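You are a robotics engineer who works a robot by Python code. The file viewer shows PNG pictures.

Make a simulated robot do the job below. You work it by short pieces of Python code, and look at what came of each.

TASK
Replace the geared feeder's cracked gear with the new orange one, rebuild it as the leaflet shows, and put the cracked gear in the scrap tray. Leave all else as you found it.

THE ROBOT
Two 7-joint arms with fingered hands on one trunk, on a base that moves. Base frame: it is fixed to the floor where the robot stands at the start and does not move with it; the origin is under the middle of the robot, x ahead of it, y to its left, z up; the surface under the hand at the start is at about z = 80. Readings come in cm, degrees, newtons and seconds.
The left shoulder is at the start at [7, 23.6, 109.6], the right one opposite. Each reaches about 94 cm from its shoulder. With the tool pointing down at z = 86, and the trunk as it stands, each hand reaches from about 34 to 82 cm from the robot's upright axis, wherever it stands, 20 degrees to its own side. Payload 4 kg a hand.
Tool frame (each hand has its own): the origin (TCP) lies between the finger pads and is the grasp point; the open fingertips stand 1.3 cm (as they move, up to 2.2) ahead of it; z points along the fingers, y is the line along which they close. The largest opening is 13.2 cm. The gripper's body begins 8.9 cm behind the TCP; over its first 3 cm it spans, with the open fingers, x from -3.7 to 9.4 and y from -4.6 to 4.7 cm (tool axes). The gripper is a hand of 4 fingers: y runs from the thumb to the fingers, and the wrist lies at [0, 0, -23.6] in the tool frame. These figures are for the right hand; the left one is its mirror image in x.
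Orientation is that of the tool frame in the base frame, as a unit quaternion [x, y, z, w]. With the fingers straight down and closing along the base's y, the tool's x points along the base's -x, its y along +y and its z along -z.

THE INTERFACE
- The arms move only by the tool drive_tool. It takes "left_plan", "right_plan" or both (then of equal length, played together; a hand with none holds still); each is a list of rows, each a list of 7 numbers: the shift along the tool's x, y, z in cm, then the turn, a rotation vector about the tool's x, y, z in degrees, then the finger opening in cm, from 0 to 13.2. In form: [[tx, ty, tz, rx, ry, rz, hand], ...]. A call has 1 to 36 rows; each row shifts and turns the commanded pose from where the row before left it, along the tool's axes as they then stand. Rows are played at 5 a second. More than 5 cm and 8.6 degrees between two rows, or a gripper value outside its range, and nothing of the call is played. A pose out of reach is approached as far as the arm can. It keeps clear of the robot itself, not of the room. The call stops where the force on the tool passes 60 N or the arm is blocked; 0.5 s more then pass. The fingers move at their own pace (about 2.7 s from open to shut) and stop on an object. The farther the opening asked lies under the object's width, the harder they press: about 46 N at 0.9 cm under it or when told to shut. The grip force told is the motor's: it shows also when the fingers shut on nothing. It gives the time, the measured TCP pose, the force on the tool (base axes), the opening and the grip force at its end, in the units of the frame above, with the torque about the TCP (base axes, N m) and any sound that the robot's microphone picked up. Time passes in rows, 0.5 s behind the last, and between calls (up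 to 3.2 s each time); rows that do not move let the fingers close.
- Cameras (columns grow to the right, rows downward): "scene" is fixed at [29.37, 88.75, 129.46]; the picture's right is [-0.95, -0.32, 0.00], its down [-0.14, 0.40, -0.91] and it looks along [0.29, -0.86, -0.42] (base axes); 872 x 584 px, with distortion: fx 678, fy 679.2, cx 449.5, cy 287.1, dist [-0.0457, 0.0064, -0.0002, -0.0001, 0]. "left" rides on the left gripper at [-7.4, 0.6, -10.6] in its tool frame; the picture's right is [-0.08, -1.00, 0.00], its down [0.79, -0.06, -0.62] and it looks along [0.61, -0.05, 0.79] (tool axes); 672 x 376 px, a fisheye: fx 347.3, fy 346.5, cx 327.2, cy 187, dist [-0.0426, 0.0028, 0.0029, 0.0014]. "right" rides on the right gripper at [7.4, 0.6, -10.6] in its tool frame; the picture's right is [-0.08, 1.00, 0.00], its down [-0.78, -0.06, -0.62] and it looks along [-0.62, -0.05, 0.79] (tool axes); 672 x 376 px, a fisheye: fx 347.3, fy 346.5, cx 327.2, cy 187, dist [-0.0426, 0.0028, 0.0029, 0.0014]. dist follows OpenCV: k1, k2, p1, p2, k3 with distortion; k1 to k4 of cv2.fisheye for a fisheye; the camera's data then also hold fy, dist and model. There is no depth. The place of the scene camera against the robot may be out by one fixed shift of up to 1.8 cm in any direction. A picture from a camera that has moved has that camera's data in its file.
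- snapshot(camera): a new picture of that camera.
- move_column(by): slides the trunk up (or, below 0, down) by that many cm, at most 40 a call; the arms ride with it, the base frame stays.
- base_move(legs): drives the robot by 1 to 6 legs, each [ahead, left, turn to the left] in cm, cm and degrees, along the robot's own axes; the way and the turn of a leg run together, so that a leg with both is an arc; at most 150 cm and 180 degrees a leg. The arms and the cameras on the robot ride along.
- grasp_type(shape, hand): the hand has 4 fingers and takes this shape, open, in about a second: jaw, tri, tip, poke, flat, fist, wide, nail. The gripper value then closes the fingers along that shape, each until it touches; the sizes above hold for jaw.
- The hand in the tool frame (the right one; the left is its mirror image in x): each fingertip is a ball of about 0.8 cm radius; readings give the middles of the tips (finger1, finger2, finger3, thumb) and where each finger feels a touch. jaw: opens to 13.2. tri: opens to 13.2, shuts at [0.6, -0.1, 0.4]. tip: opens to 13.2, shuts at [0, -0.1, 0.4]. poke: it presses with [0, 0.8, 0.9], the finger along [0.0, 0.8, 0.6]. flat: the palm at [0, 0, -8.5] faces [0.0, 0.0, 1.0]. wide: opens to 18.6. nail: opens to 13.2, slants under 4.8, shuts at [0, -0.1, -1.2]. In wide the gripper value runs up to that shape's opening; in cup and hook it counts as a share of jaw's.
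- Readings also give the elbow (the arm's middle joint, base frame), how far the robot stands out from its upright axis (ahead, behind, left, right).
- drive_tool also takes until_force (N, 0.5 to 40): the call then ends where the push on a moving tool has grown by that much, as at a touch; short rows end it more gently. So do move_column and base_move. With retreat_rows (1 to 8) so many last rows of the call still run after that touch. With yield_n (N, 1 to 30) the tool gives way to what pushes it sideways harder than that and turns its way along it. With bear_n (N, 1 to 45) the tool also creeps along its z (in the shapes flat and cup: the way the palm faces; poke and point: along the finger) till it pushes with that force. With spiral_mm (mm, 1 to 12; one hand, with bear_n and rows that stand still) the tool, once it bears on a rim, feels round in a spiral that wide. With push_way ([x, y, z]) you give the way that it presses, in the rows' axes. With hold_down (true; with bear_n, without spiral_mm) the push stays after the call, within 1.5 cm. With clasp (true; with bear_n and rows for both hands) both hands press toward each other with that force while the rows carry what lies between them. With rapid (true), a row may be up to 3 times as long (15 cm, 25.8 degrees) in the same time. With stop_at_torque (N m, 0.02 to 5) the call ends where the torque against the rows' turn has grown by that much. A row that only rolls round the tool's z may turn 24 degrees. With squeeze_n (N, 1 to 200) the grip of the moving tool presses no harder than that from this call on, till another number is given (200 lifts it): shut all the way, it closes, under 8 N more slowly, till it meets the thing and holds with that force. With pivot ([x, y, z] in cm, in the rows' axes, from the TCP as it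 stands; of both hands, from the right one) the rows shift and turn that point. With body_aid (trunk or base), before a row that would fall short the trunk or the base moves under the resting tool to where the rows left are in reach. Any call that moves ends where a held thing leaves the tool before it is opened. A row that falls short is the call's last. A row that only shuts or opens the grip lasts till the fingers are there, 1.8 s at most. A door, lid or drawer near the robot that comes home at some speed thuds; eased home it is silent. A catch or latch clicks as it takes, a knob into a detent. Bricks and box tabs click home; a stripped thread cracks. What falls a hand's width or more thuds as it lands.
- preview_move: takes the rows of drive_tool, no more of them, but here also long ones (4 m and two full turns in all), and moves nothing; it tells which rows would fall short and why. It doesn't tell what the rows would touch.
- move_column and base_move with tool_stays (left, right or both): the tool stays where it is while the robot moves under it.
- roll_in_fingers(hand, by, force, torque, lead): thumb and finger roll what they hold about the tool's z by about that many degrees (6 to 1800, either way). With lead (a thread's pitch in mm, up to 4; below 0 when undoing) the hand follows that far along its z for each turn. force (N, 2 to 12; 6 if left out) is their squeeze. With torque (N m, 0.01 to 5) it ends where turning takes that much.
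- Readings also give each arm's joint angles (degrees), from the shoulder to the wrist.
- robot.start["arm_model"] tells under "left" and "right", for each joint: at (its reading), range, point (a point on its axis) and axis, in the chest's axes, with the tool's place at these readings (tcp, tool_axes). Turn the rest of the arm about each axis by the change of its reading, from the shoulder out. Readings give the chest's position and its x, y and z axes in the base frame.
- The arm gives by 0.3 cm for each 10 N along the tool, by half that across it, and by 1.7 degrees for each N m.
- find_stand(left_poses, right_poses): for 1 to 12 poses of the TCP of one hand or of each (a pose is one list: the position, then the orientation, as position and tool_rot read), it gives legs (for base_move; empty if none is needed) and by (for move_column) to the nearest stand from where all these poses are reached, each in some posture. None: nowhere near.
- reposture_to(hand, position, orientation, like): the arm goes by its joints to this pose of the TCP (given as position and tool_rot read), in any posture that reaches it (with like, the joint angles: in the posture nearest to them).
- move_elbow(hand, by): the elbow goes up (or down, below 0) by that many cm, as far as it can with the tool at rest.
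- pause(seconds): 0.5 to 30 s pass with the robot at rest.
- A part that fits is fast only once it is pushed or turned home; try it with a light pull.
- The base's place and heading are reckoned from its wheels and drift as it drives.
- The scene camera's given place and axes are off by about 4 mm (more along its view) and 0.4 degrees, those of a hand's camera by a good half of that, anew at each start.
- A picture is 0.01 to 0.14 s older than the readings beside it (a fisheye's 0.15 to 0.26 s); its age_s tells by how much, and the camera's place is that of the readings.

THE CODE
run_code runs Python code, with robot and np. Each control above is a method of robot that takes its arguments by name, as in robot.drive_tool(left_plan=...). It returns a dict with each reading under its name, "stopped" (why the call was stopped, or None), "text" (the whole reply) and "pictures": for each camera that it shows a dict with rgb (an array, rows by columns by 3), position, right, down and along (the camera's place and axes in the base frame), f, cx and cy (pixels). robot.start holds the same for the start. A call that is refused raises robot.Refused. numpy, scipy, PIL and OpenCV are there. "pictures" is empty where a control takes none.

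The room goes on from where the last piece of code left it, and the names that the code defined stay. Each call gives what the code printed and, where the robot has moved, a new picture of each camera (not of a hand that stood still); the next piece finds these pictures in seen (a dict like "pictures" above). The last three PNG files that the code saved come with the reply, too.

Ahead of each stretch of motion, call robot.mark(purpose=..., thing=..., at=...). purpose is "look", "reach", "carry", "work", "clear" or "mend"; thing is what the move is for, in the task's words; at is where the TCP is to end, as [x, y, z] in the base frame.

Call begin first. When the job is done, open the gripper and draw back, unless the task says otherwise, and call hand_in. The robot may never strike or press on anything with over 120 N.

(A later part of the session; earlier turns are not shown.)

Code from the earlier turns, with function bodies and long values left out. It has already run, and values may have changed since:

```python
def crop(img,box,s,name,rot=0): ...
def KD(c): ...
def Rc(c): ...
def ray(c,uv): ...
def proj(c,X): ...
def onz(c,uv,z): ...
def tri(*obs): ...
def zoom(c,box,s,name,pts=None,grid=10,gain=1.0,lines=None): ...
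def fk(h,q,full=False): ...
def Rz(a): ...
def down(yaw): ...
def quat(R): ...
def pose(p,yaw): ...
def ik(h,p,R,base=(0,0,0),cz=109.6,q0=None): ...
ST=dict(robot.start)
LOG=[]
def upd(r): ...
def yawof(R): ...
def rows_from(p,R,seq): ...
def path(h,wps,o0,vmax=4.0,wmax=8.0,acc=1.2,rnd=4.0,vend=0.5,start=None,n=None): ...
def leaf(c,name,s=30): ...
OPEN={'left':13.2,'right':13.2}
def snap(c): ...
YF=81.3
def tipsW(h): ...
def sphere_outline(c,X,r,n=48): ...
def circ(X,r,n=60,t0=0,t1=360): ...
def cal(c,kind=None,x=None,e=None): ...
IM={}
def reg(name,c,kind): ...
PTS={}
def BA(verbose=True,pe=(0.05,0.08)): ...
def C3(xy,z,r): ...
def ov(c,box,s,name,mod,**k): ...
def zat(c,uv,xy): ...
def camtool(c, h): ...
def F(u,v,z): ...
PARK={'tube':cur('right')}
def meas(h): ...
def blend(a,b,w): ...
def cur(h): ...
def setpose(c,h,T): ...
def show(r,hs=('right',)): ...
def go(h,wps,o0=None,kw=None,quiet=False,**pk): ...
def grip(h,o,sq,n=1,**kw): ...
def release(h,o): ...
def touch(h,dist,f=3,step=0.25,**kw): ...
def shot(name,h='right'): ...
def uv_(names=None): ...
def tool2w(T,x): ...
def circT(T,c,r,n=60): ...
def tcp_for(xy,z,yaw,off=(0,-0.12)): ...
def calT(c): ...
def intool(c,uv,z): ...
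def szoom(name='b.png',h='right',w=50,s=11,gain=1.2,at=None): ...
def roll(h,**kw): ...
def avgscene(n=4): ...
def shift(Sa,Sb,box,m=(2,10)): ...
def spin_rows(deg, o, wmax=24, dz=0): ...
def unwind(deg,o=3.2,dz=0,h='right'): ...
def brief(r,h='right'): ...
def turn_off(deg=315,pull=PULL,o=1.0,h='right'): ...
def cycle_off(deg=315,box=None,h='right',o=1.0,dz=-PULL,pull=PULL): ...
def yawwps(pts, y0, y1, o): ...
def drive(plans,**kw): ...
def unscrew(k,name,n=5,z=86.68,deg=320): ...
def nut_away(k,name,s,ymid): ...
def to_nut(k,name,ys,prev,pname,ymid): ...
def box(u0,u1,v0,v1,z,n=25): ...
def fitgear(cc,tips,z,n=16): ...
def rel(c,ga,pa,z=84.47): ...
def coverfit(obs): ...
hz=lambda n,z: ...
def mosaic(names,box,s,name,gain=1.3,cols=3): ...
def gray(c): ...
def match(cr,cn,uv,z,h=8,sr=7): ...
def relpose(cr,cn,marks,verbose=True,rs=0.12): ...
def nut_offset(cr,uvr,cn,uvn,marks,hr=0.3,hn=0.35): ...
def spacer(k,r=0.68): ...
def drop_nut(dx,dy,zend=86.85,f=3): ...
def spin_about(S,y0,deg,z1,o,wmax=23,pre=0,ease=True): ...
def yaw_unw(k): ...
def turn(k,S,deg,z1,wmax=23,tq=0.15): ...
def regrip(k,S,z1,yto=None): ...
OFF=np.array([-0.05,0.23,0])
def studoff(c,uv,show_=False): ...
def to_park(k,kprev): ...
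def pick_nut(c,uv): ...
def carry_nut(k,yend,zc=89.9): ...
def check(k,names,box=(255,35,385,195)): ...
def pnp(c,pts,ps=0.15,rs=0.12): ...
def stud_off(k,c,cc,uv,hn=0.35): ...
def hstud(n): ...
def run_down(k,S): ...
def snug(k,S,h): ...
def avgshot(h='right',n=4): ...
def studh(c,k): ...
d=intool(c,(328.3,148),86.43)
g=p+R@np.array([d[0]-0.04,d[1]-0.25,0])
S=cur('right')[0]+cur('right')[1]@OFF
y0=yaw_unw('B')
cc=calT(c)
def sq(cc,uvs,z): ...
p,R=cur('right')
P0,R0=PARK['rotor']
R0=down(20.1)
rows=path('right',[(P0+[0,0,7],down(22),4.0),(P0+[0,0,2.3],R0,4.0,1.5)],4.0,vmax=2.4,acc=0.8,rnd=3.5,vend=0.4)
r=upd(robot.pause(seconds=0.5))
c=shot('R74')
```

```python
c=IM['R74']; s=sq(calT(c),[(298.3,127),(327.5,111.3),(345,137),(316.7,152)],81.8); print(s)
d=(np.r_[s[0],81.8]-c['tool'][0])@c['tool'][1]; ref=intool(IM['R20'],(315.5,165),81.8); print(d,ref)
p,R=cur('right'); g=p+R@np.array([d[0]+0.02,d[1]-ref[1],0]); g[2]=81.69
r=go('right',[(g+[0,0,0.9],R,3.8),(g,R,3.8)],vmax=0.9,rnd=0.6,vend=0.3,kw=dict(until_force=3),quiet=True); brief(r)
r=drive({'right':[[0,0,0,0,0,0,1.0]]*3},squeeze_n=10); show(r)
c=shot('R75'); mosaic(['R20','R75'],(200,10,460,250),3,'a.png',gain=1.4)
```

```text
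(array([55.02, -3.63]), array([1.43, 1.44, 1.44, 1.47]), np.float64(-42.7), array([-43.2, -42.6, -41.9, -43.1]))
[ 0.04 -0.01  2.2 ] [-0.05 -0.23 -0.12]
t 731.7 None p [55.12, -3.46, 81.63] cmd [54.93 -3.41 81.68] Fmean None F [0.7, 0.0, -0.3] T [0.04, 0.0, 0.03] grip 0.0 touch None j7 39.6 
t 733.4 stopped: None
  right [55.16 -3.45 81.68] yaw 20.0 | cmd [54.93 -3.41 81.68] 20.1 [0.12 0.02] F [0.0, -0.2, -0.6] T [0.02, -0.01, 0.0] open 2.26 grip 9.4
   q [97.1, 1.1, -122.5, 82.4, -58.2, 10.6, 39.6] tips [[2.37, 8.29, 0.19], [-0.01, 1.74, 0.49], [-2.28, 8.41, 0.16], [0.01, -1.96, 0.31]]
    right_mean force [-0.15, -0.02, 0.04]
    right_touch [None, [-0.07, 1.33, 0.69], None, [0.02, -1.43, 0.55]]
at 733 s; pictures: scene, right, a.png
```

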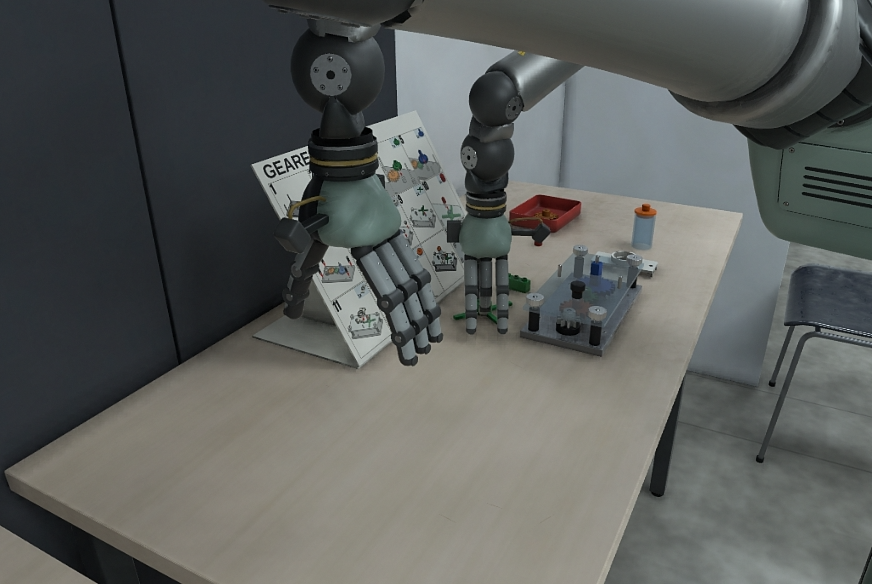

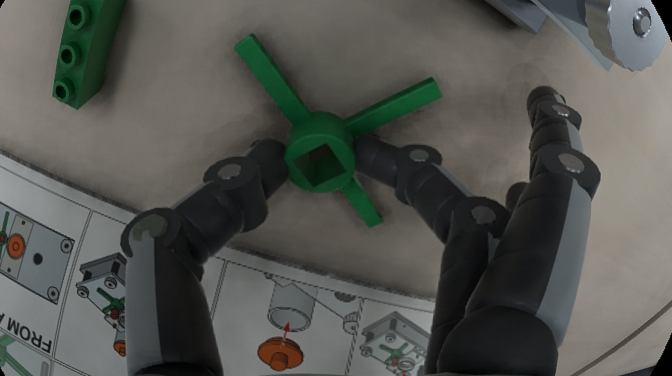

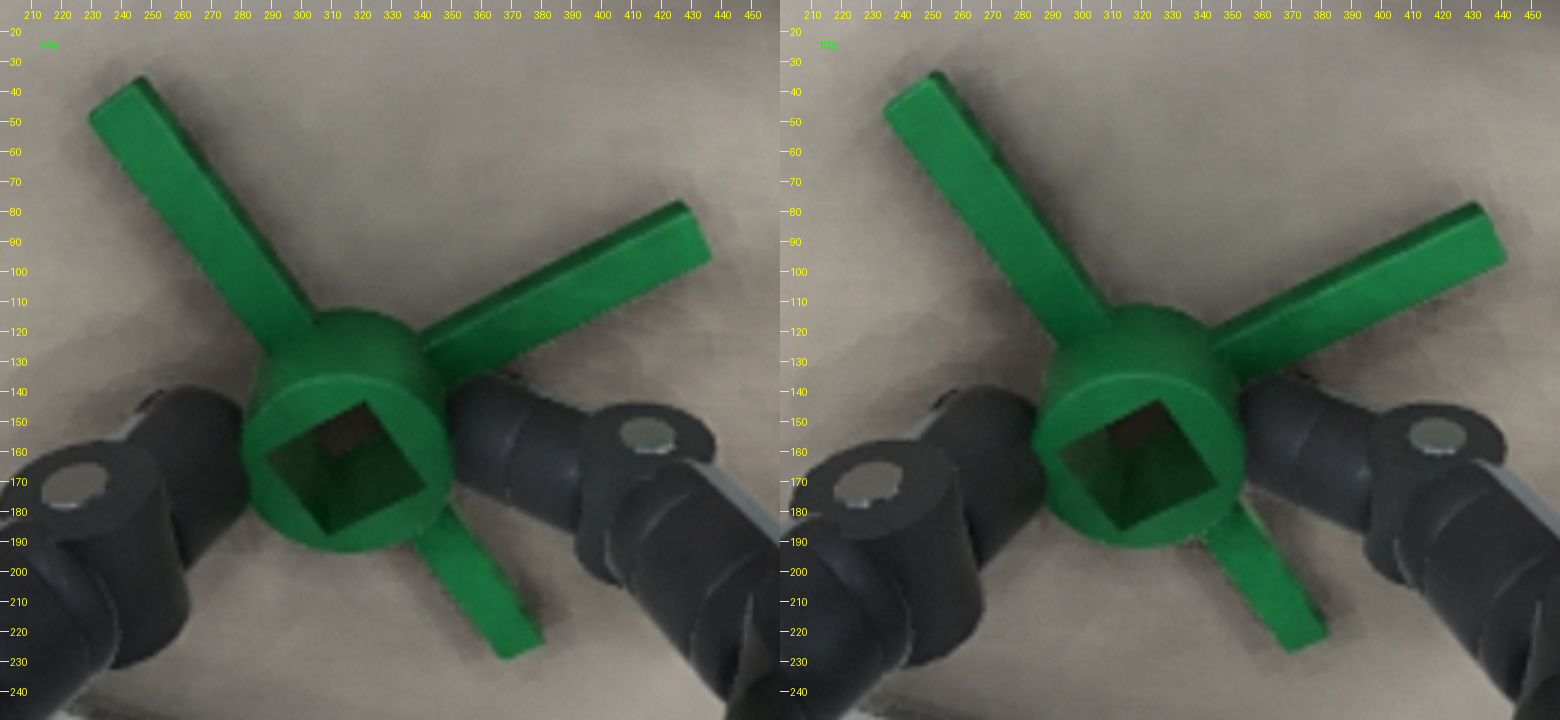

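```python
p,R=cur('right'); yr=47.5; g=np.r_[PTS['axtop'][:2],90.4]-down(yr)@np.array([-0.02,-0.1,0])
robot.mark(purpose='carry',thing='green rotor',at=[g[0],g[1],86.85])
r=go('right',[(np.array([p[0]-0.5,p[1],91.3]),down(25),1.0,2.5),(g+[0,0,1.0],down(yr),1.0),(g,down(yr),1.0,0.6)],vmax=3,acc=0.8,rnd=3,vend=0.3)
r=upd(robot.pause(seconds=0.5)); c=shot('R76')
mosaic(['R19','R76'],(200,10,460,250),3.2,'a.png',gain=1.4); szoom('b.png',w=50,s=10,at=PTS['axtop'])
```

```text
t 736.7 stopped: None
  right [ 38.91 -12.65  90.28] yaw 47.1 | cmd [ 38.91 -12.64  90.38] 47.4 [-0.02 -0.01] F [1.2, -0.3, -0.4] T [-0.04, 0.03, 0.01] open 2.27 grip 10.1
   q [115.2, 28.0, -125.4, 125.2, -59.0, 5.6, 21.9] tips [[2.37, 7.66, 0.26], [-0.01, 1.74, 0.49], [-2.28, 7.79, 0.42], [0.01, -1.96, 0.31]]
    right_touch [None, [0.03, 1.28, 0.64], None, [0.0, -1.52, 0.5]]
at 737 s; pictures: scene, right, a.png, b.png
```

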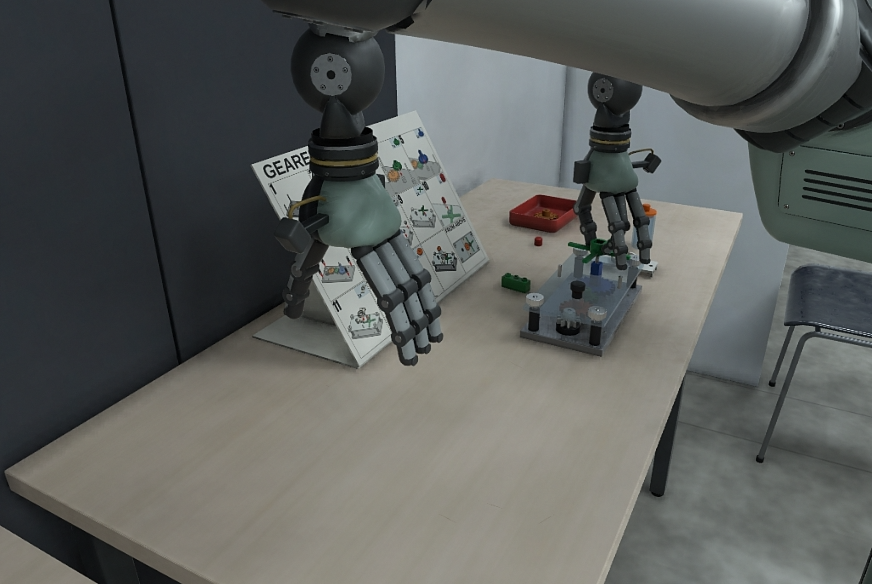

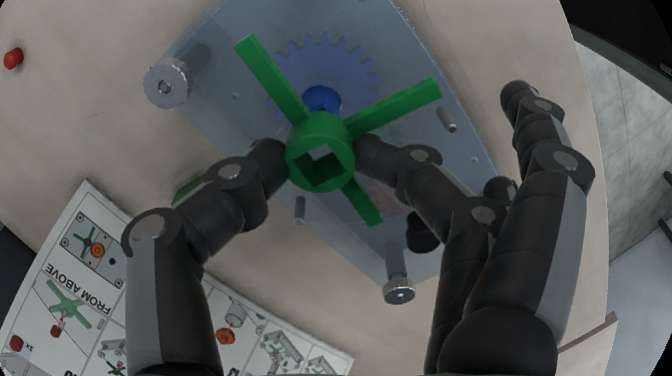

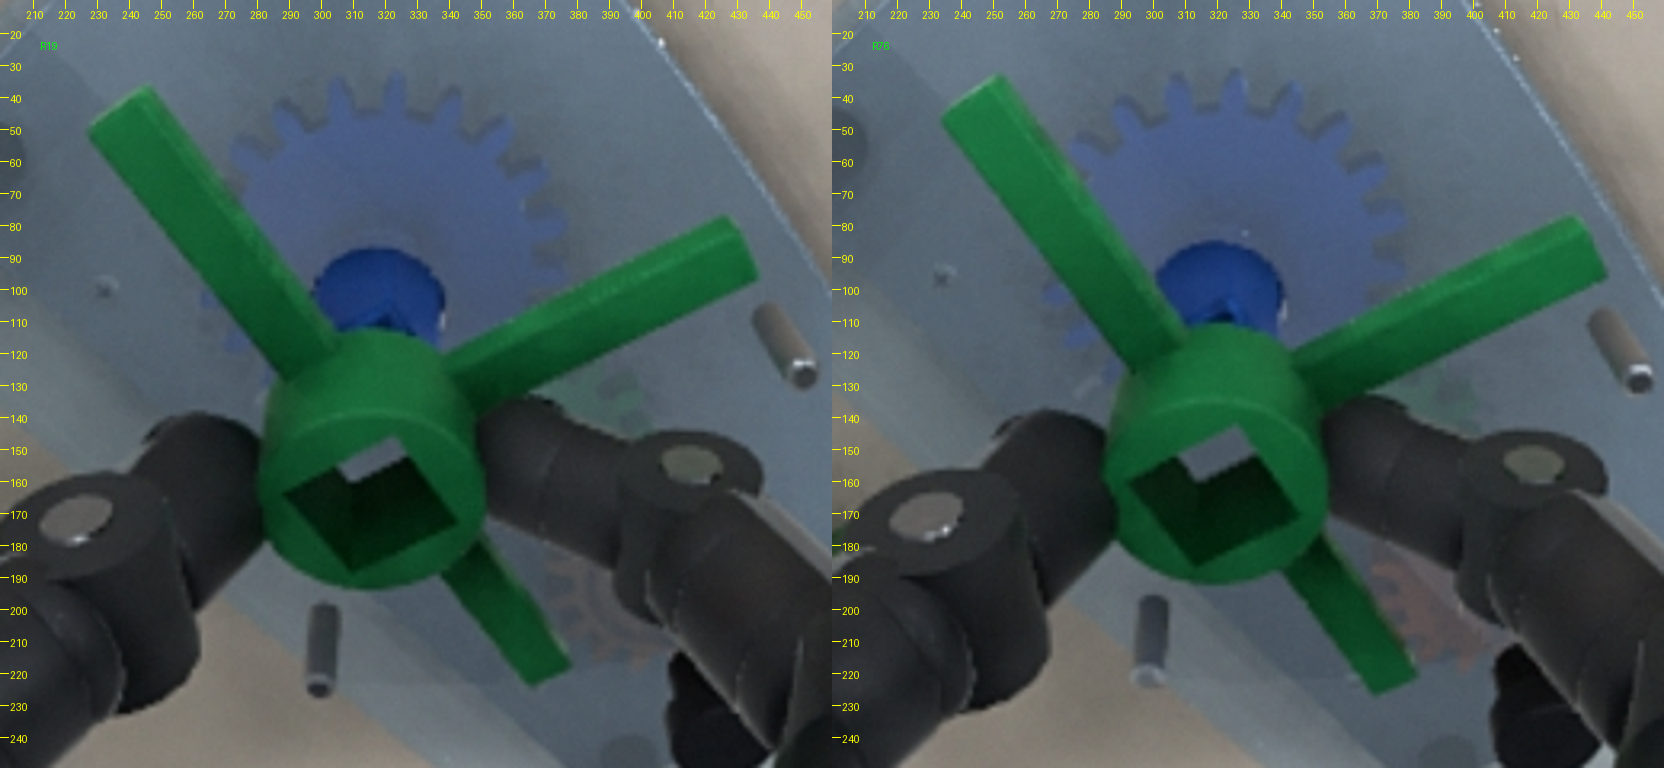

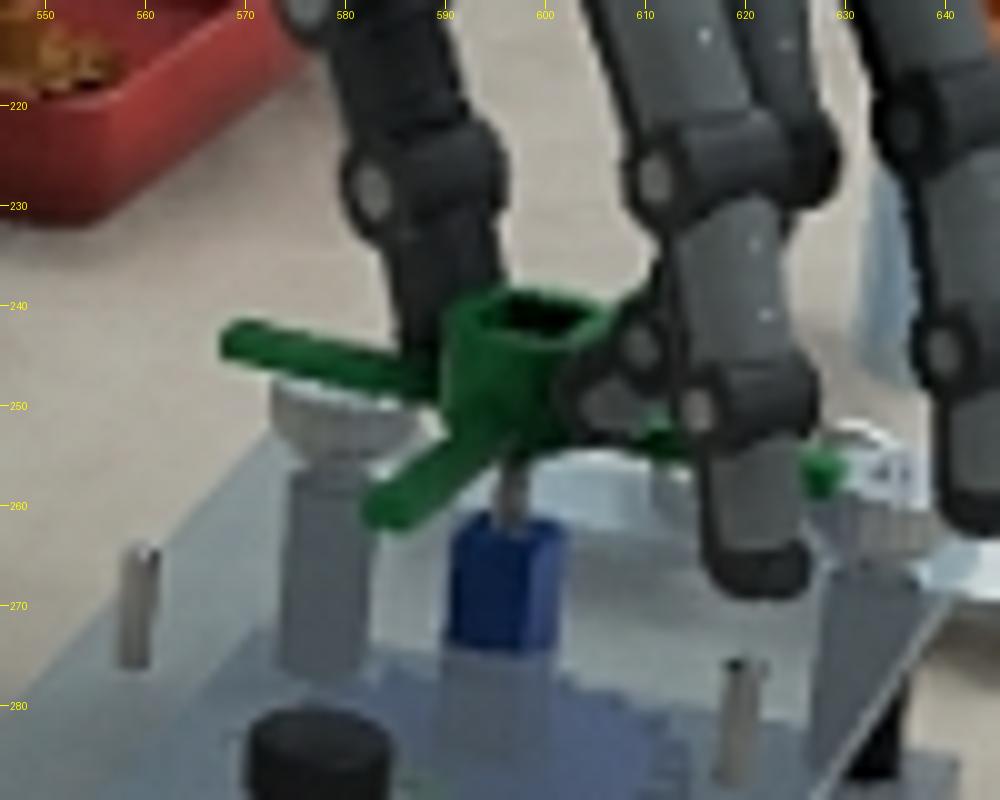

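```python
def rot_rel(n,teeth,sqc,tipsA):
    c=IM[n]; cc=calT(c); T=c['tool']
    f=fitgear(cc,np.array(teeth,float),83.15,20); s=sq(cc,sqc,T[0][2]+0.12)
    A=onz(cc,np.array(tipsA,float),T[0][2]-1.2)[:,:2]; ca=(A[0]+A[2])/2; ang=np.degrees(np.arctan2(*(A-ca).T[::-1]))
    print(n,'blue',np.round(f[0],2),round(f[1],2),round(f[2],1),'rotor top',s[0],s[2],'arms',np.round(ca,2),np.round((ang+45)%90-45,1),'off top',np.round((np.r_[f[0]-s[0],0])@T[1],2),'off arms',np.round((np.r_[f[0]-ca,0])@T[1],2))
rot_rel('R19',[(273,55.5),(287,43.5),(304.7,36.5),(323.2,35.5),(342,40),(358.5,50),(370.5,64.5),(376.5,80.7),(377,98),(262,104),(270,118.5)],[(287.5,163.7),(322,146),(343,173),(309.3,188.3)],[(237,44),(432,87),(371.7,220.5)])
rot_rel('R76',[(275.5,54),(289.5,42.7),(306.5,35.7),(325.7,34.7),(344.7,39.5),(361,49.3),(372.7,63.5),(378.7,79.5),(378.7,96),(265.3,103),(272,117.7)],[(292,160.7),(325.5,142.3),(346.3,170.3),(313.7,186.3)],[(243.3,40),(437,86.7),(376,223.5)])
print(PTS['axtop'])
```

```text
R19 blue [ 39.08 -12.66] 3.29 -0.4 rotor top [ 39.07 -12.59] -16.9 arms [ 38.92 -12.85] [-16.6 -18.7 -16.6] off top [ 0.04 -0.06 -0.  ] off arms [-0.25  0.02  0.  ]
R76 blue [ 39.1  -12.68] 3.26 1.7 rotor top [ 39.02 -12.63] -14.4 arms [ 38.95 -12.72] [-15.8 -15.9 -15.8] off top [-0.02 -0.09  0.  ] off arms [-0.13 -0.08  0.  ]
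[ 38.99 -12.69  88.21]
at 737 s; pictures: none, as the robot has not moved
```

```python
p,R=cur('right'); g=p+R@np.array([-0.04,-0.06,0])
robot.mark(purpose='work',thing='green rotor',at=[g[0],g[1],86.85])
zs=[90.1,89.7,89.3,89.0,88.75,88.5,88.25,87.95,87.65,87.35,87.1,86.9,86.7,86.55]
r=drive({'right':rows_from(p,R,[(np.array([g[0],g[1],z]),R,1.0) for z in zs])},until_force=3); print(r['stopped'])
r=upd(robot.pause(seconds=0.5)); brief(r); c=shot('R77')
mosaic(['R18','R77'],(200,10,460,250),3.2,'a.png',gain=1.4); szoom('b.png',w=50,s=10,at=PTS['axtop'])
```

```text
stopped in row 14 (right hand): the force on the tool changed by as much as was asked; the commanded pose now lies on the row's line, as far along as the tool got
t 741.1 None p [39.04, -12.6, 86.86] cmd [ 38.99 -12.64  86.88] Fmean [0.32, 0.0, 0.3] F [0.3, 0.5, 1.0] T [0.01, -0.01, 0.0] grip 10.1 touch [None, [0.04, 1.42, 0.66], None, [0.1, -1.42, 0.43]] j7 20.4
at 741 s; pictures: scene, right, a.png, b.png
```

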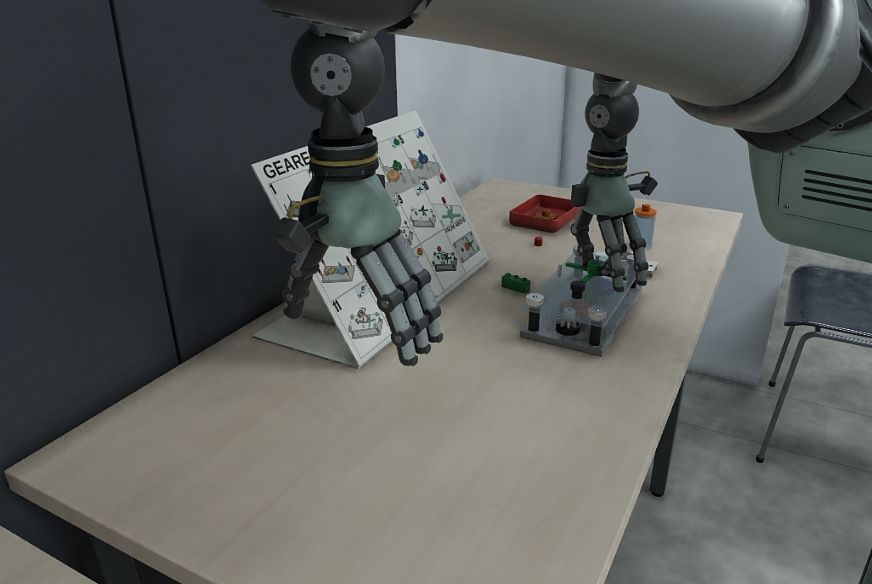

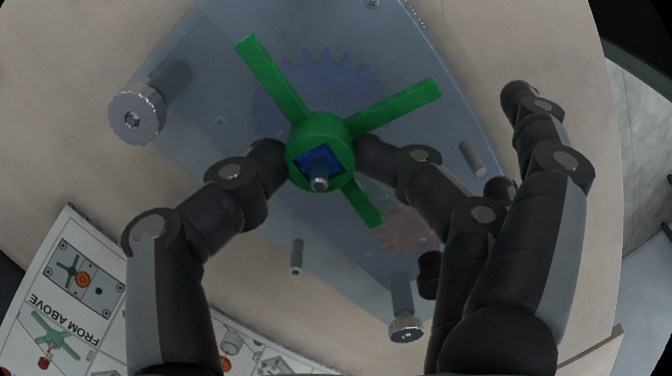

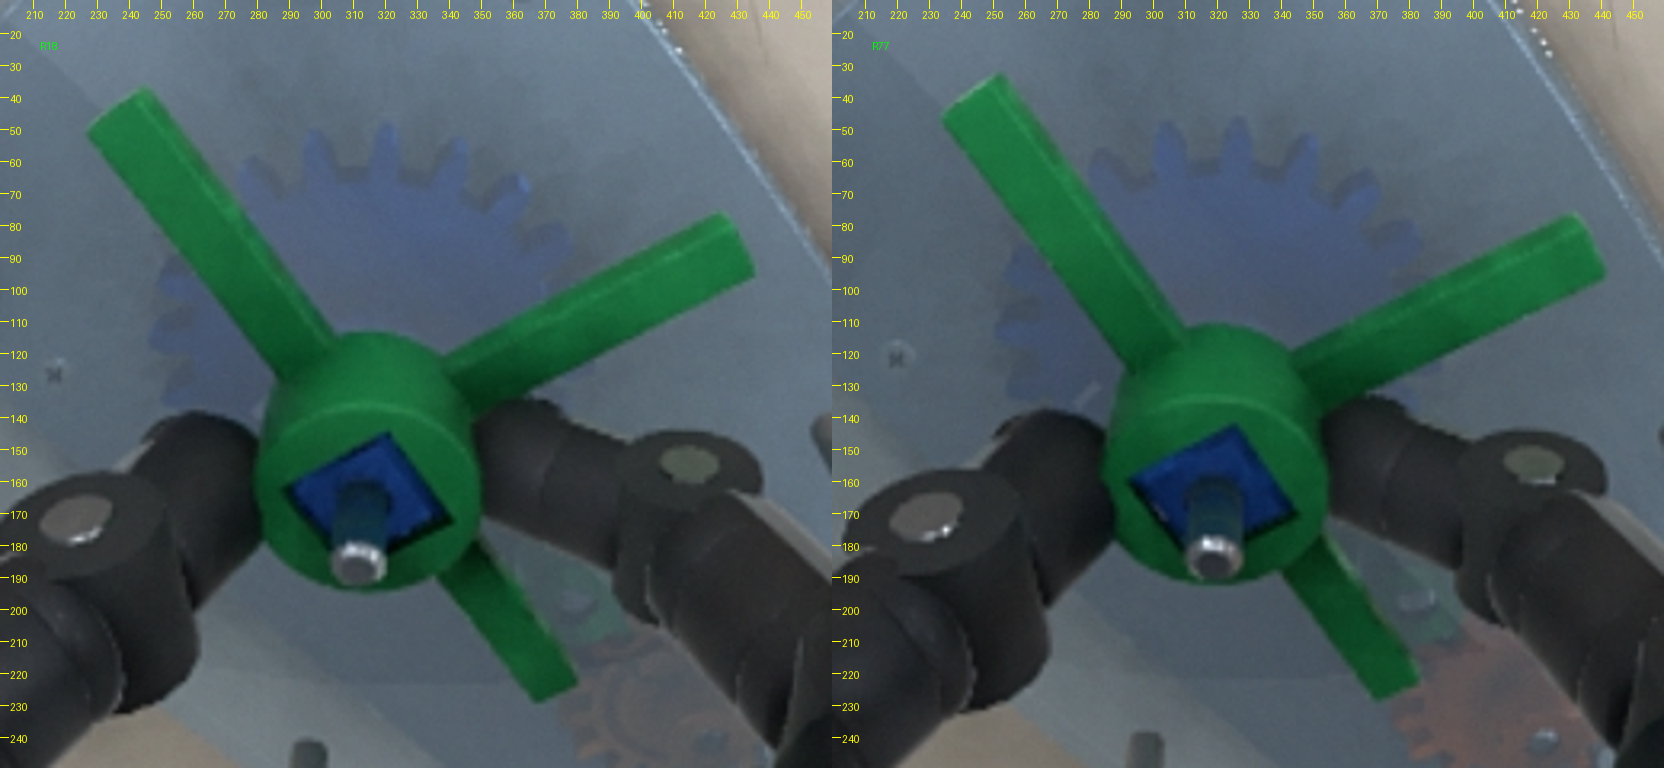

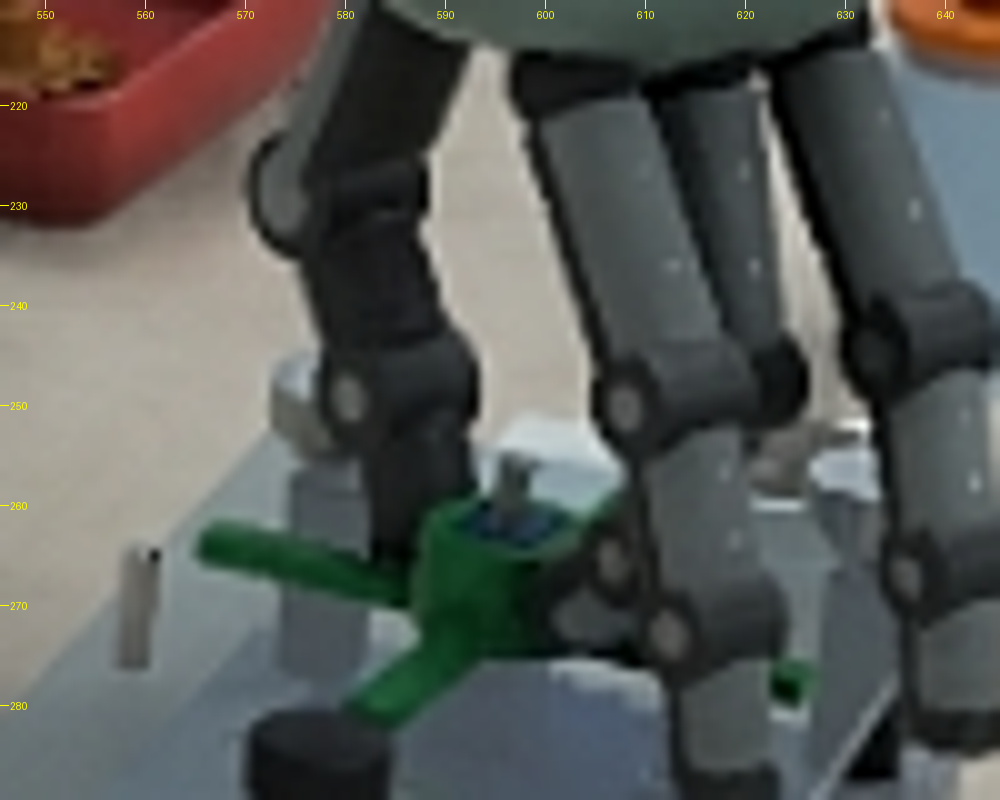

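```python
S0=avgscene()
p,R=cur('right'); y0=yawof(R); off=np.array([0.0,-0.1,0]); ax=p+R@off
seq=[(ax-down(y0+a)@off+[0,0,0.03],down(y0+a),1.0) for a in (3,8,13,16)]
r=drive({'right':rows_from(p,R,seq)},stop_at_torque=0.12); brief(r)
robot.mark(purpose='clear',thing='green rotor',at=[p[0],p[1],91])
r=drive({'right':[[0,0,0,0,0,0,3.7]]}); brief(r); c=shot('R78')
S1_=avgscene(); IM['Sa']=S0; IM['Sb']=S1_
mosaic(['Sa','Sb'],(545,285,605,335),12,'a.png',gain=1.7); zoom(c,(200,10,460,270),3.6,'b.png',gain=1.4)
```

```text
t 742.2 None p [39.07, -12.68, 86.77] cmd [ 38.99 -12.66  86.89] Fmean None F [0.6, -0.8, 0.5] T [-0.01, -0.02, -0.04] grip 9.7 touch [None, [0.03, 1.4, 0.72], None, [-0.02, -1.5, 0.55]] j7 4.4 
t 743.7 None p [39.05, -12.68, 86.76] cmd [ 38.99 -12.66  86.89] Fmean [0.1, 0.13, 0.59] F [0.0, 0.0, 0.3] T [0.04, 0.0, 0.01] grip 0.0 touch None j7 4.5
at 744 s; pictures: scene, right, a.png, b.png
```

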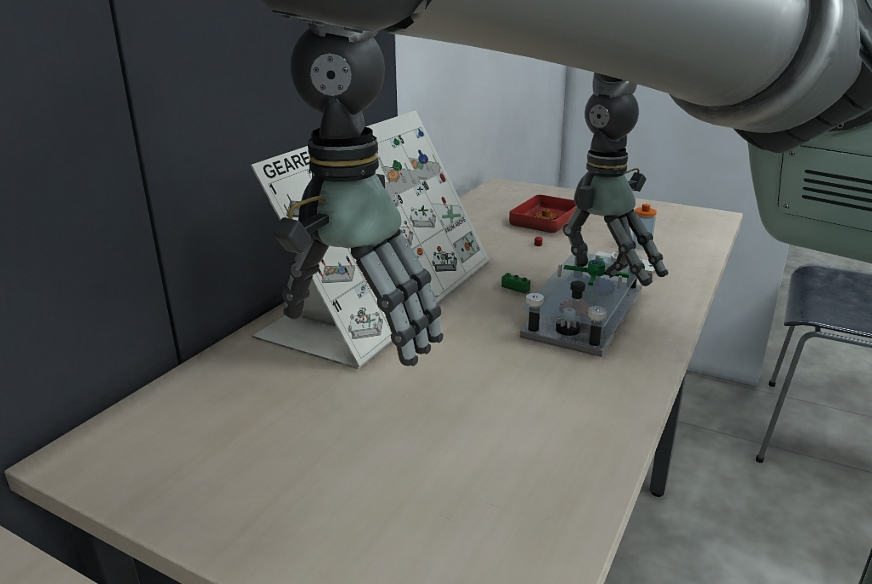

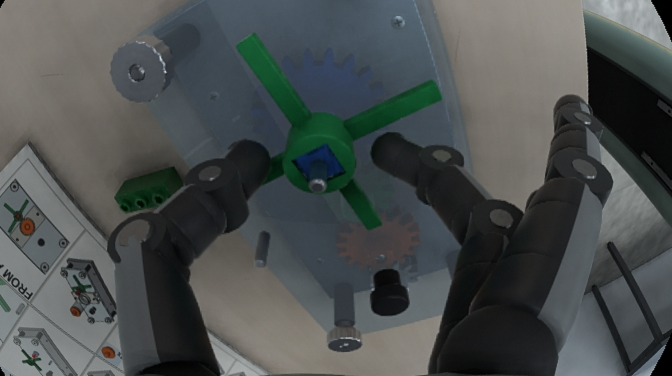

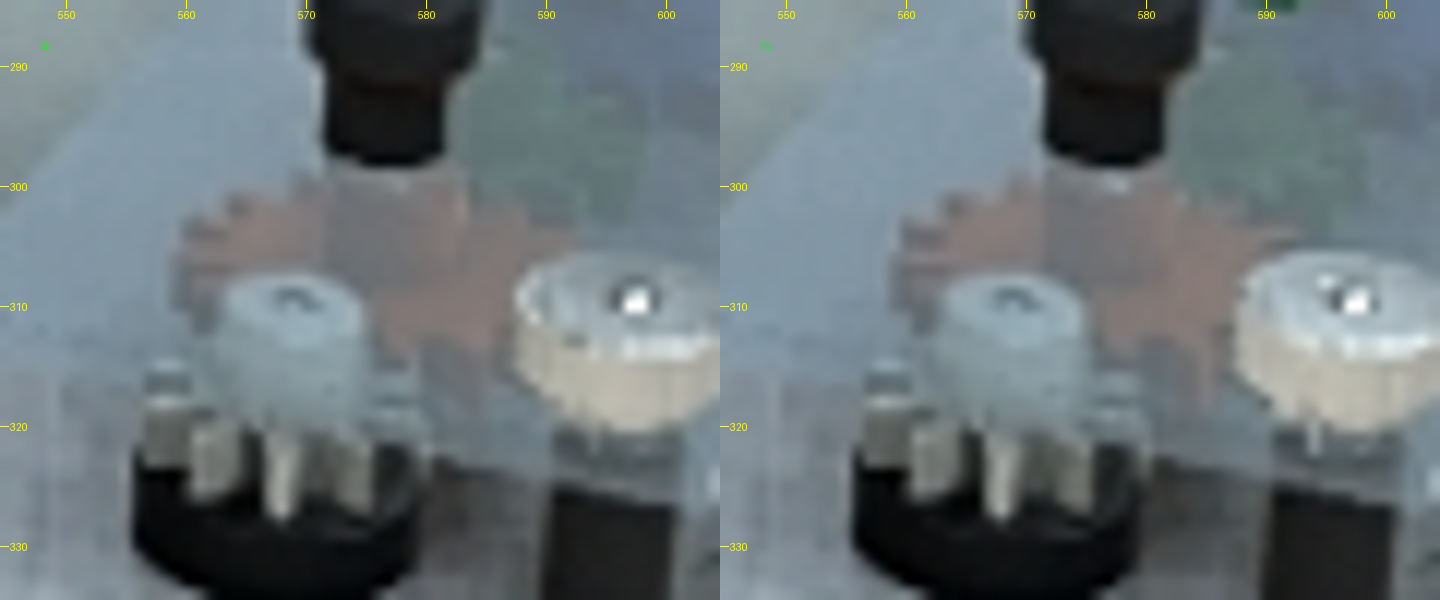

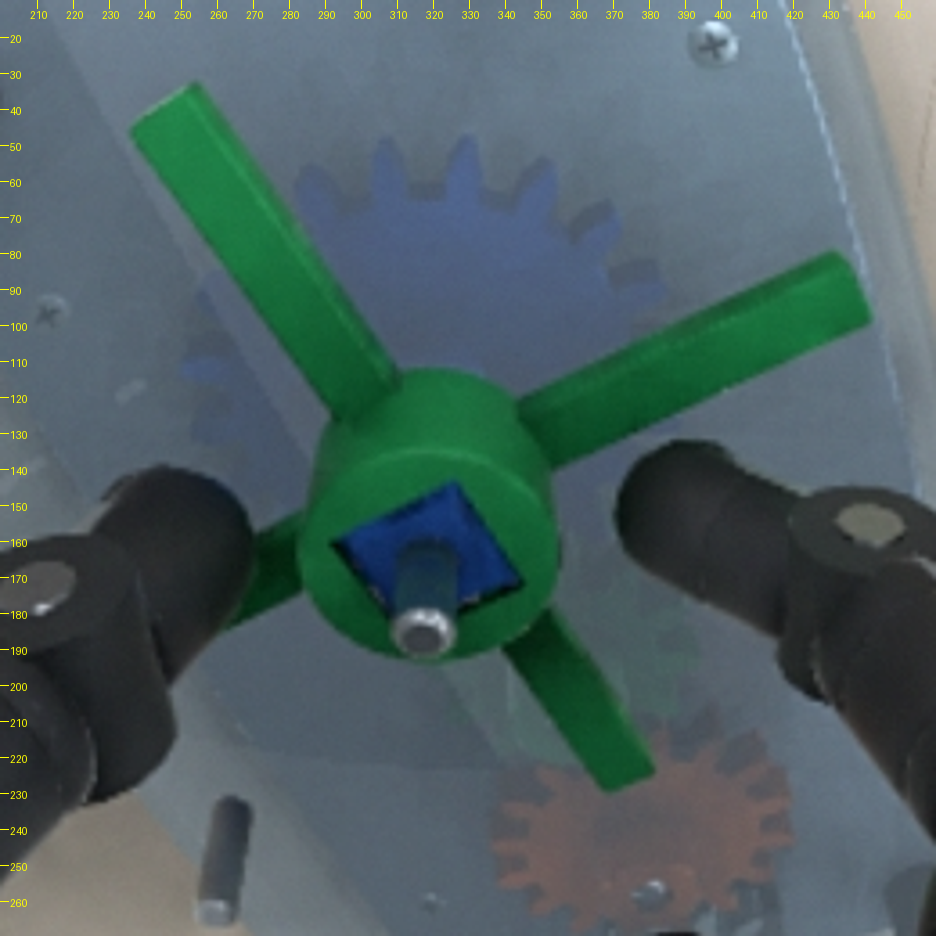

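```python
p,R=cur('right'); P0=PARK['cap'][0].copy(); R0=down(YF)
capxy=onz(calT(IM['RC']),(318,165),81.5); print(capxy)
robot.mark(purpose='reach',thing='red cap',at=[capxy[0],capxy[1],81.55])
g=tcp_for(capxy,83.4,YF)
r=go('right',[(p+[0,0,4.6],R,3.6),(g+[-1,1.5,7],down(79),2.8),(g,R0,2.6,1.5)],vmax=3.5,acc=0.9,rnd=3,vend=0.4)
r=upd(robot.pause(seconds=0.5)); c=shot('R79')
mosaic(['R11','R12','R13','R14','RC','R79'],(260,90,380,210),4.4,'a.png',gain=1.5)
for n in ['R11','R12','R13','R14','RC']: print(n,np.round(IM[n]['tool'][0],2),IM[n]['tips'][[1,3]].tolist())
for q in LOG:
    if q.get('heard'): print(q['t'],q['heard'],q.get('right_contact_force'),q['stopped'])
```

```text
[ 52.9 -35.   81.5]
t 747.1 stopped: None
  right [ 52.64 -35.1   83.43] yaw 81.4 | cmd [ 52.75 -35.    83.41] 81.3 [-0.02  0.03] F [0.9, 0.4, -0.3] T [0.02, 0.02, 0.0] open 2.61 grip 0.1
   q [97.1, 30.5, -123.8, 70.2, -63.1, 15.6, -62.4] tips [[2.36, 10.04, -1.13], [0.04, 2.11, 0.45], [-2.26, 10.15, -1.16], [-0.02, -2.32, 0.38]]
R11 [ 38.88 -12.71  88.5 ] [[0.05, 2.03, 0.49], [0.03, -2.85, 0.4]]
R12 [ 38.86 -12.72  88.51] [[-0.01, 1.2, 0.5], [0.02, -1.53, 0.33]]
R13 [ 38.93 -12.7   91.54] [[-0.08, 1.13, 0.49], [0.0, -1.48, 0.17]]
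R14 [ 52.73 -35.06  81.41] [[0.0, 1.04, 0.39], [0.0, -1.48, 0.17]]
RC [ 52.74 -35.09  81.46] [[0.04, 2.42, 0.46], [-0.01, -2.72, 0.34]]
50.3 pop [0.6, -0.4, -0.4] None
at 748 s; pictures: scene, right, a.png
```

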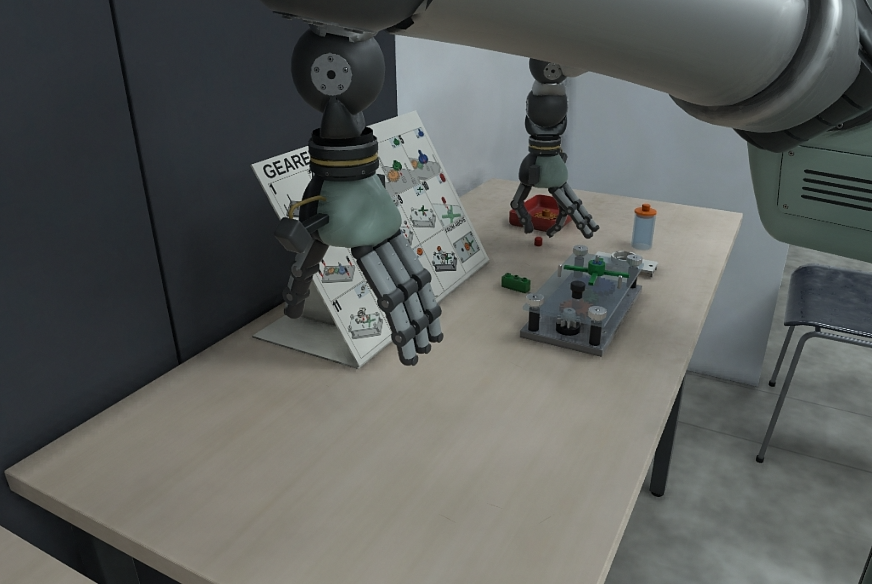

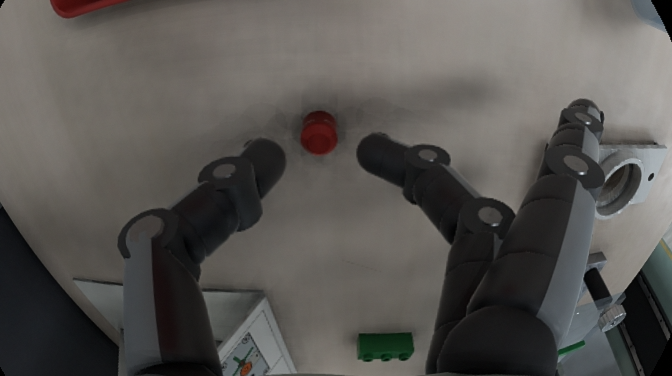

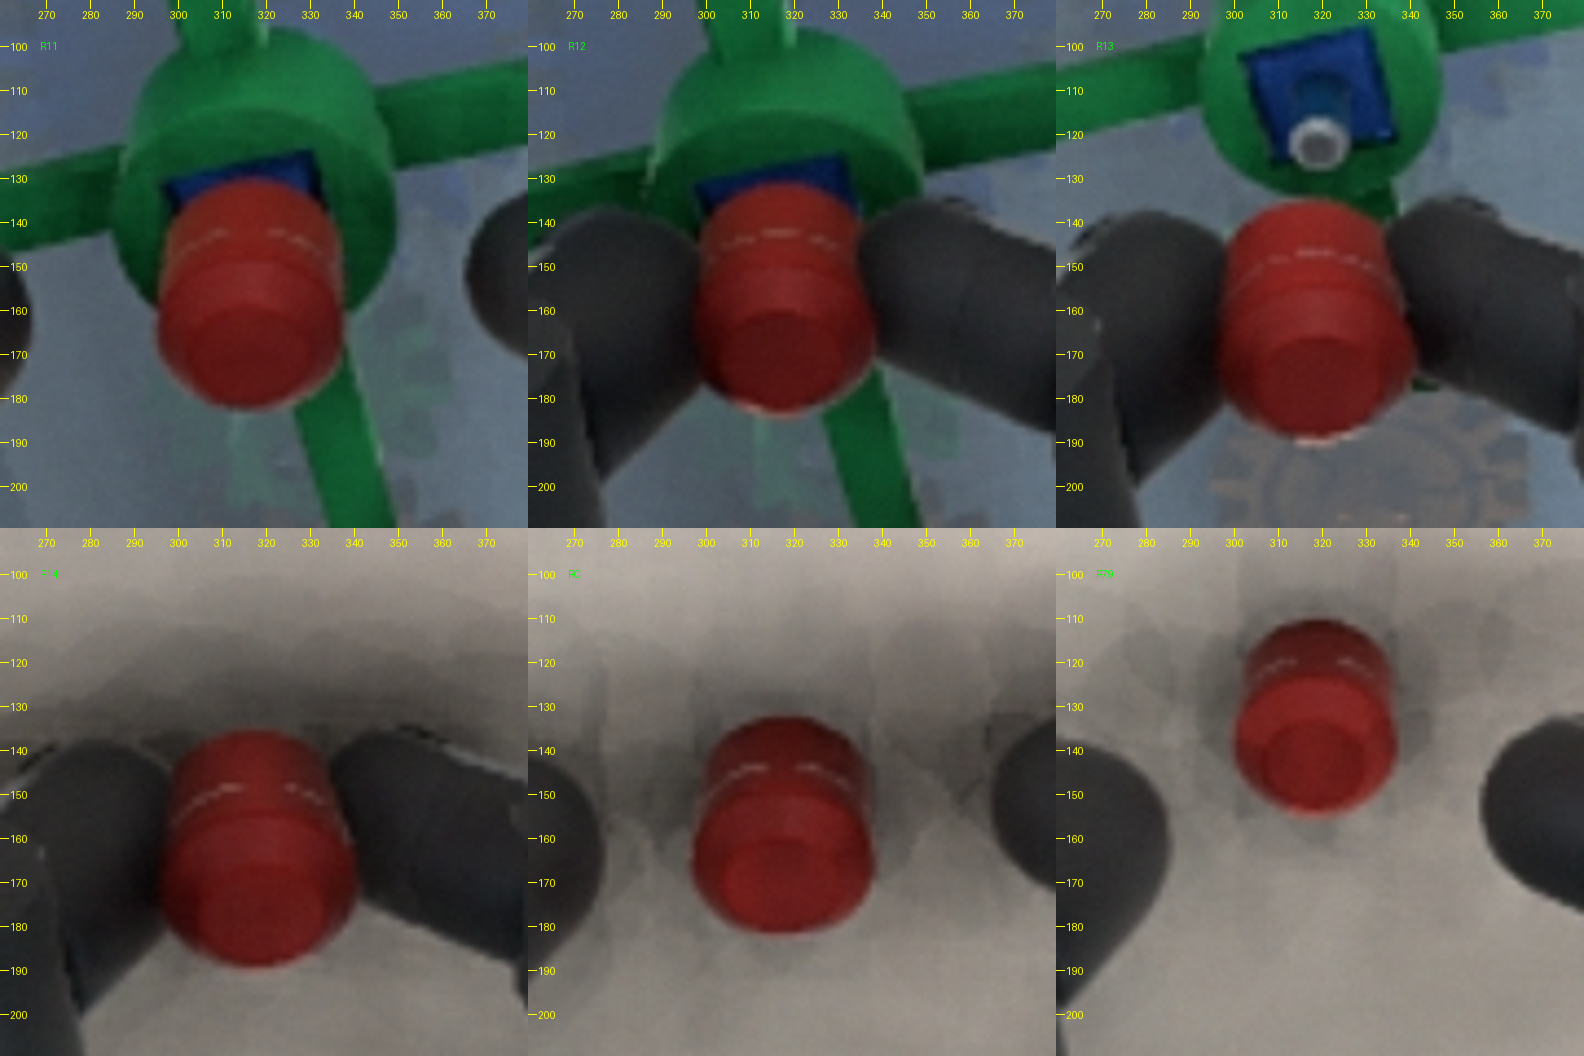

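```python
c=IM['R79']; d=intool(c,(318.3,143),81.93); ref=intool(IM['R12'],(317,170.5),88.97); print(d,ref)
p,R=cur('right'); g=p+R@np.array([d[0]-0.0,d[1]+0.13,0]); g[2]=81.62
r=go('right',[(g+[0,0,0.8],R,2.5),(g,R,2.5)],vmax=0.8,rnd=0.5,vend=0.3,kw=dict(until_force=3),quiet=True); brief(r)
r=drive({'right':[[0,0,0,0,0,0,0.3]]*3},squeeze_n=14); show(r); shot('R80')
if ST['right_finger_force']>9:
    p,R=cur('right'); g=tcp_for(PTS['axtop'],90.5,YF,off=(0,-0.13))
    robot.mark(purpose='carry',thing='red cap',at=[g[0],g[1],88.6])
    r=go('right',[(np.array([p[0]-0.5,p[1]+1,91.4]),R,0.3,2.5),(g+[0,0,1.0],down(YF),0.3),(g,down(YF),0.3,0.6)],vmax=3,acc=0.8,rnd=3,vend=0.3)
    r=upd(robot.pause(seconds=0.5)); shot('R81')
    mosaic(['R80','R81','R13'],(270,80,370,200),5.5,'a.png',gain=1.5); szoom('b.png',w=30,s=16,at=PTS['axtop'])
```

```text
[-0.07 -0.16  1.49] [-0.06 -0.16 -0.46]
t 748.7 None p [52.8, -34.99, 81.57] cmd [ 52.79 -34.95  81.61] Fmean None F [-0.9, -0.5, 0.3] T [0.01, 0.04, -0.02] grip 0.0 touch None j7 -62.5 
t 750.5 stopped: None
  right [ 52.82 -35.    81.62] yaw 81.4 | cmd [ 52.79 -34.95  81.61] 81.3 [-0.05  0.05] F [0.6, 0.2, 0.3] T [-0.03, 0.04, 0.02] open 1.18 grip 14.1
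   q [95.1, 29.9, -123.9, 69.0, -61.5, 14.9, -62.5] tips [[2.31, 8.96, -0.22], [-0.01, 1.38, 0.52], [-2.3, 8.71, 0.0], [0.04, -1.43, 0.31]]
    right_mean force [-0.16, -0.06, 0.1]
    right_touch [None, [-0.11, 0.94, 0.45], None, [-0.1, -0.69, 0.3]]
t 754.0 stopped: None
  right [ 38.9  -12.71  90.49] yaw 81.3 | cmd [ 38.87 -12.68  90.5 ] 81.3 [ 0.01 -0.01] F [0.6, -0.4, 0.4] T [0.02, -0.02, -0.02] open 1.18 grip 14.1
   q [107.6, 31.9, -115.4, 124.9, -68.7, 3.1, -13.8] tips [[2.35, 7.83, 0.32], [-0.01, 1.38, 0.52], [-2.36, 7.71, 0.36], [0.04, -1.43, 0.31]]
    right_touch [None, [-0.13, 0.87, 0.4], None, [-0.08, -0.77, 0.33]]
at 755 s; pictures: scene, right, a.png, b.png
```

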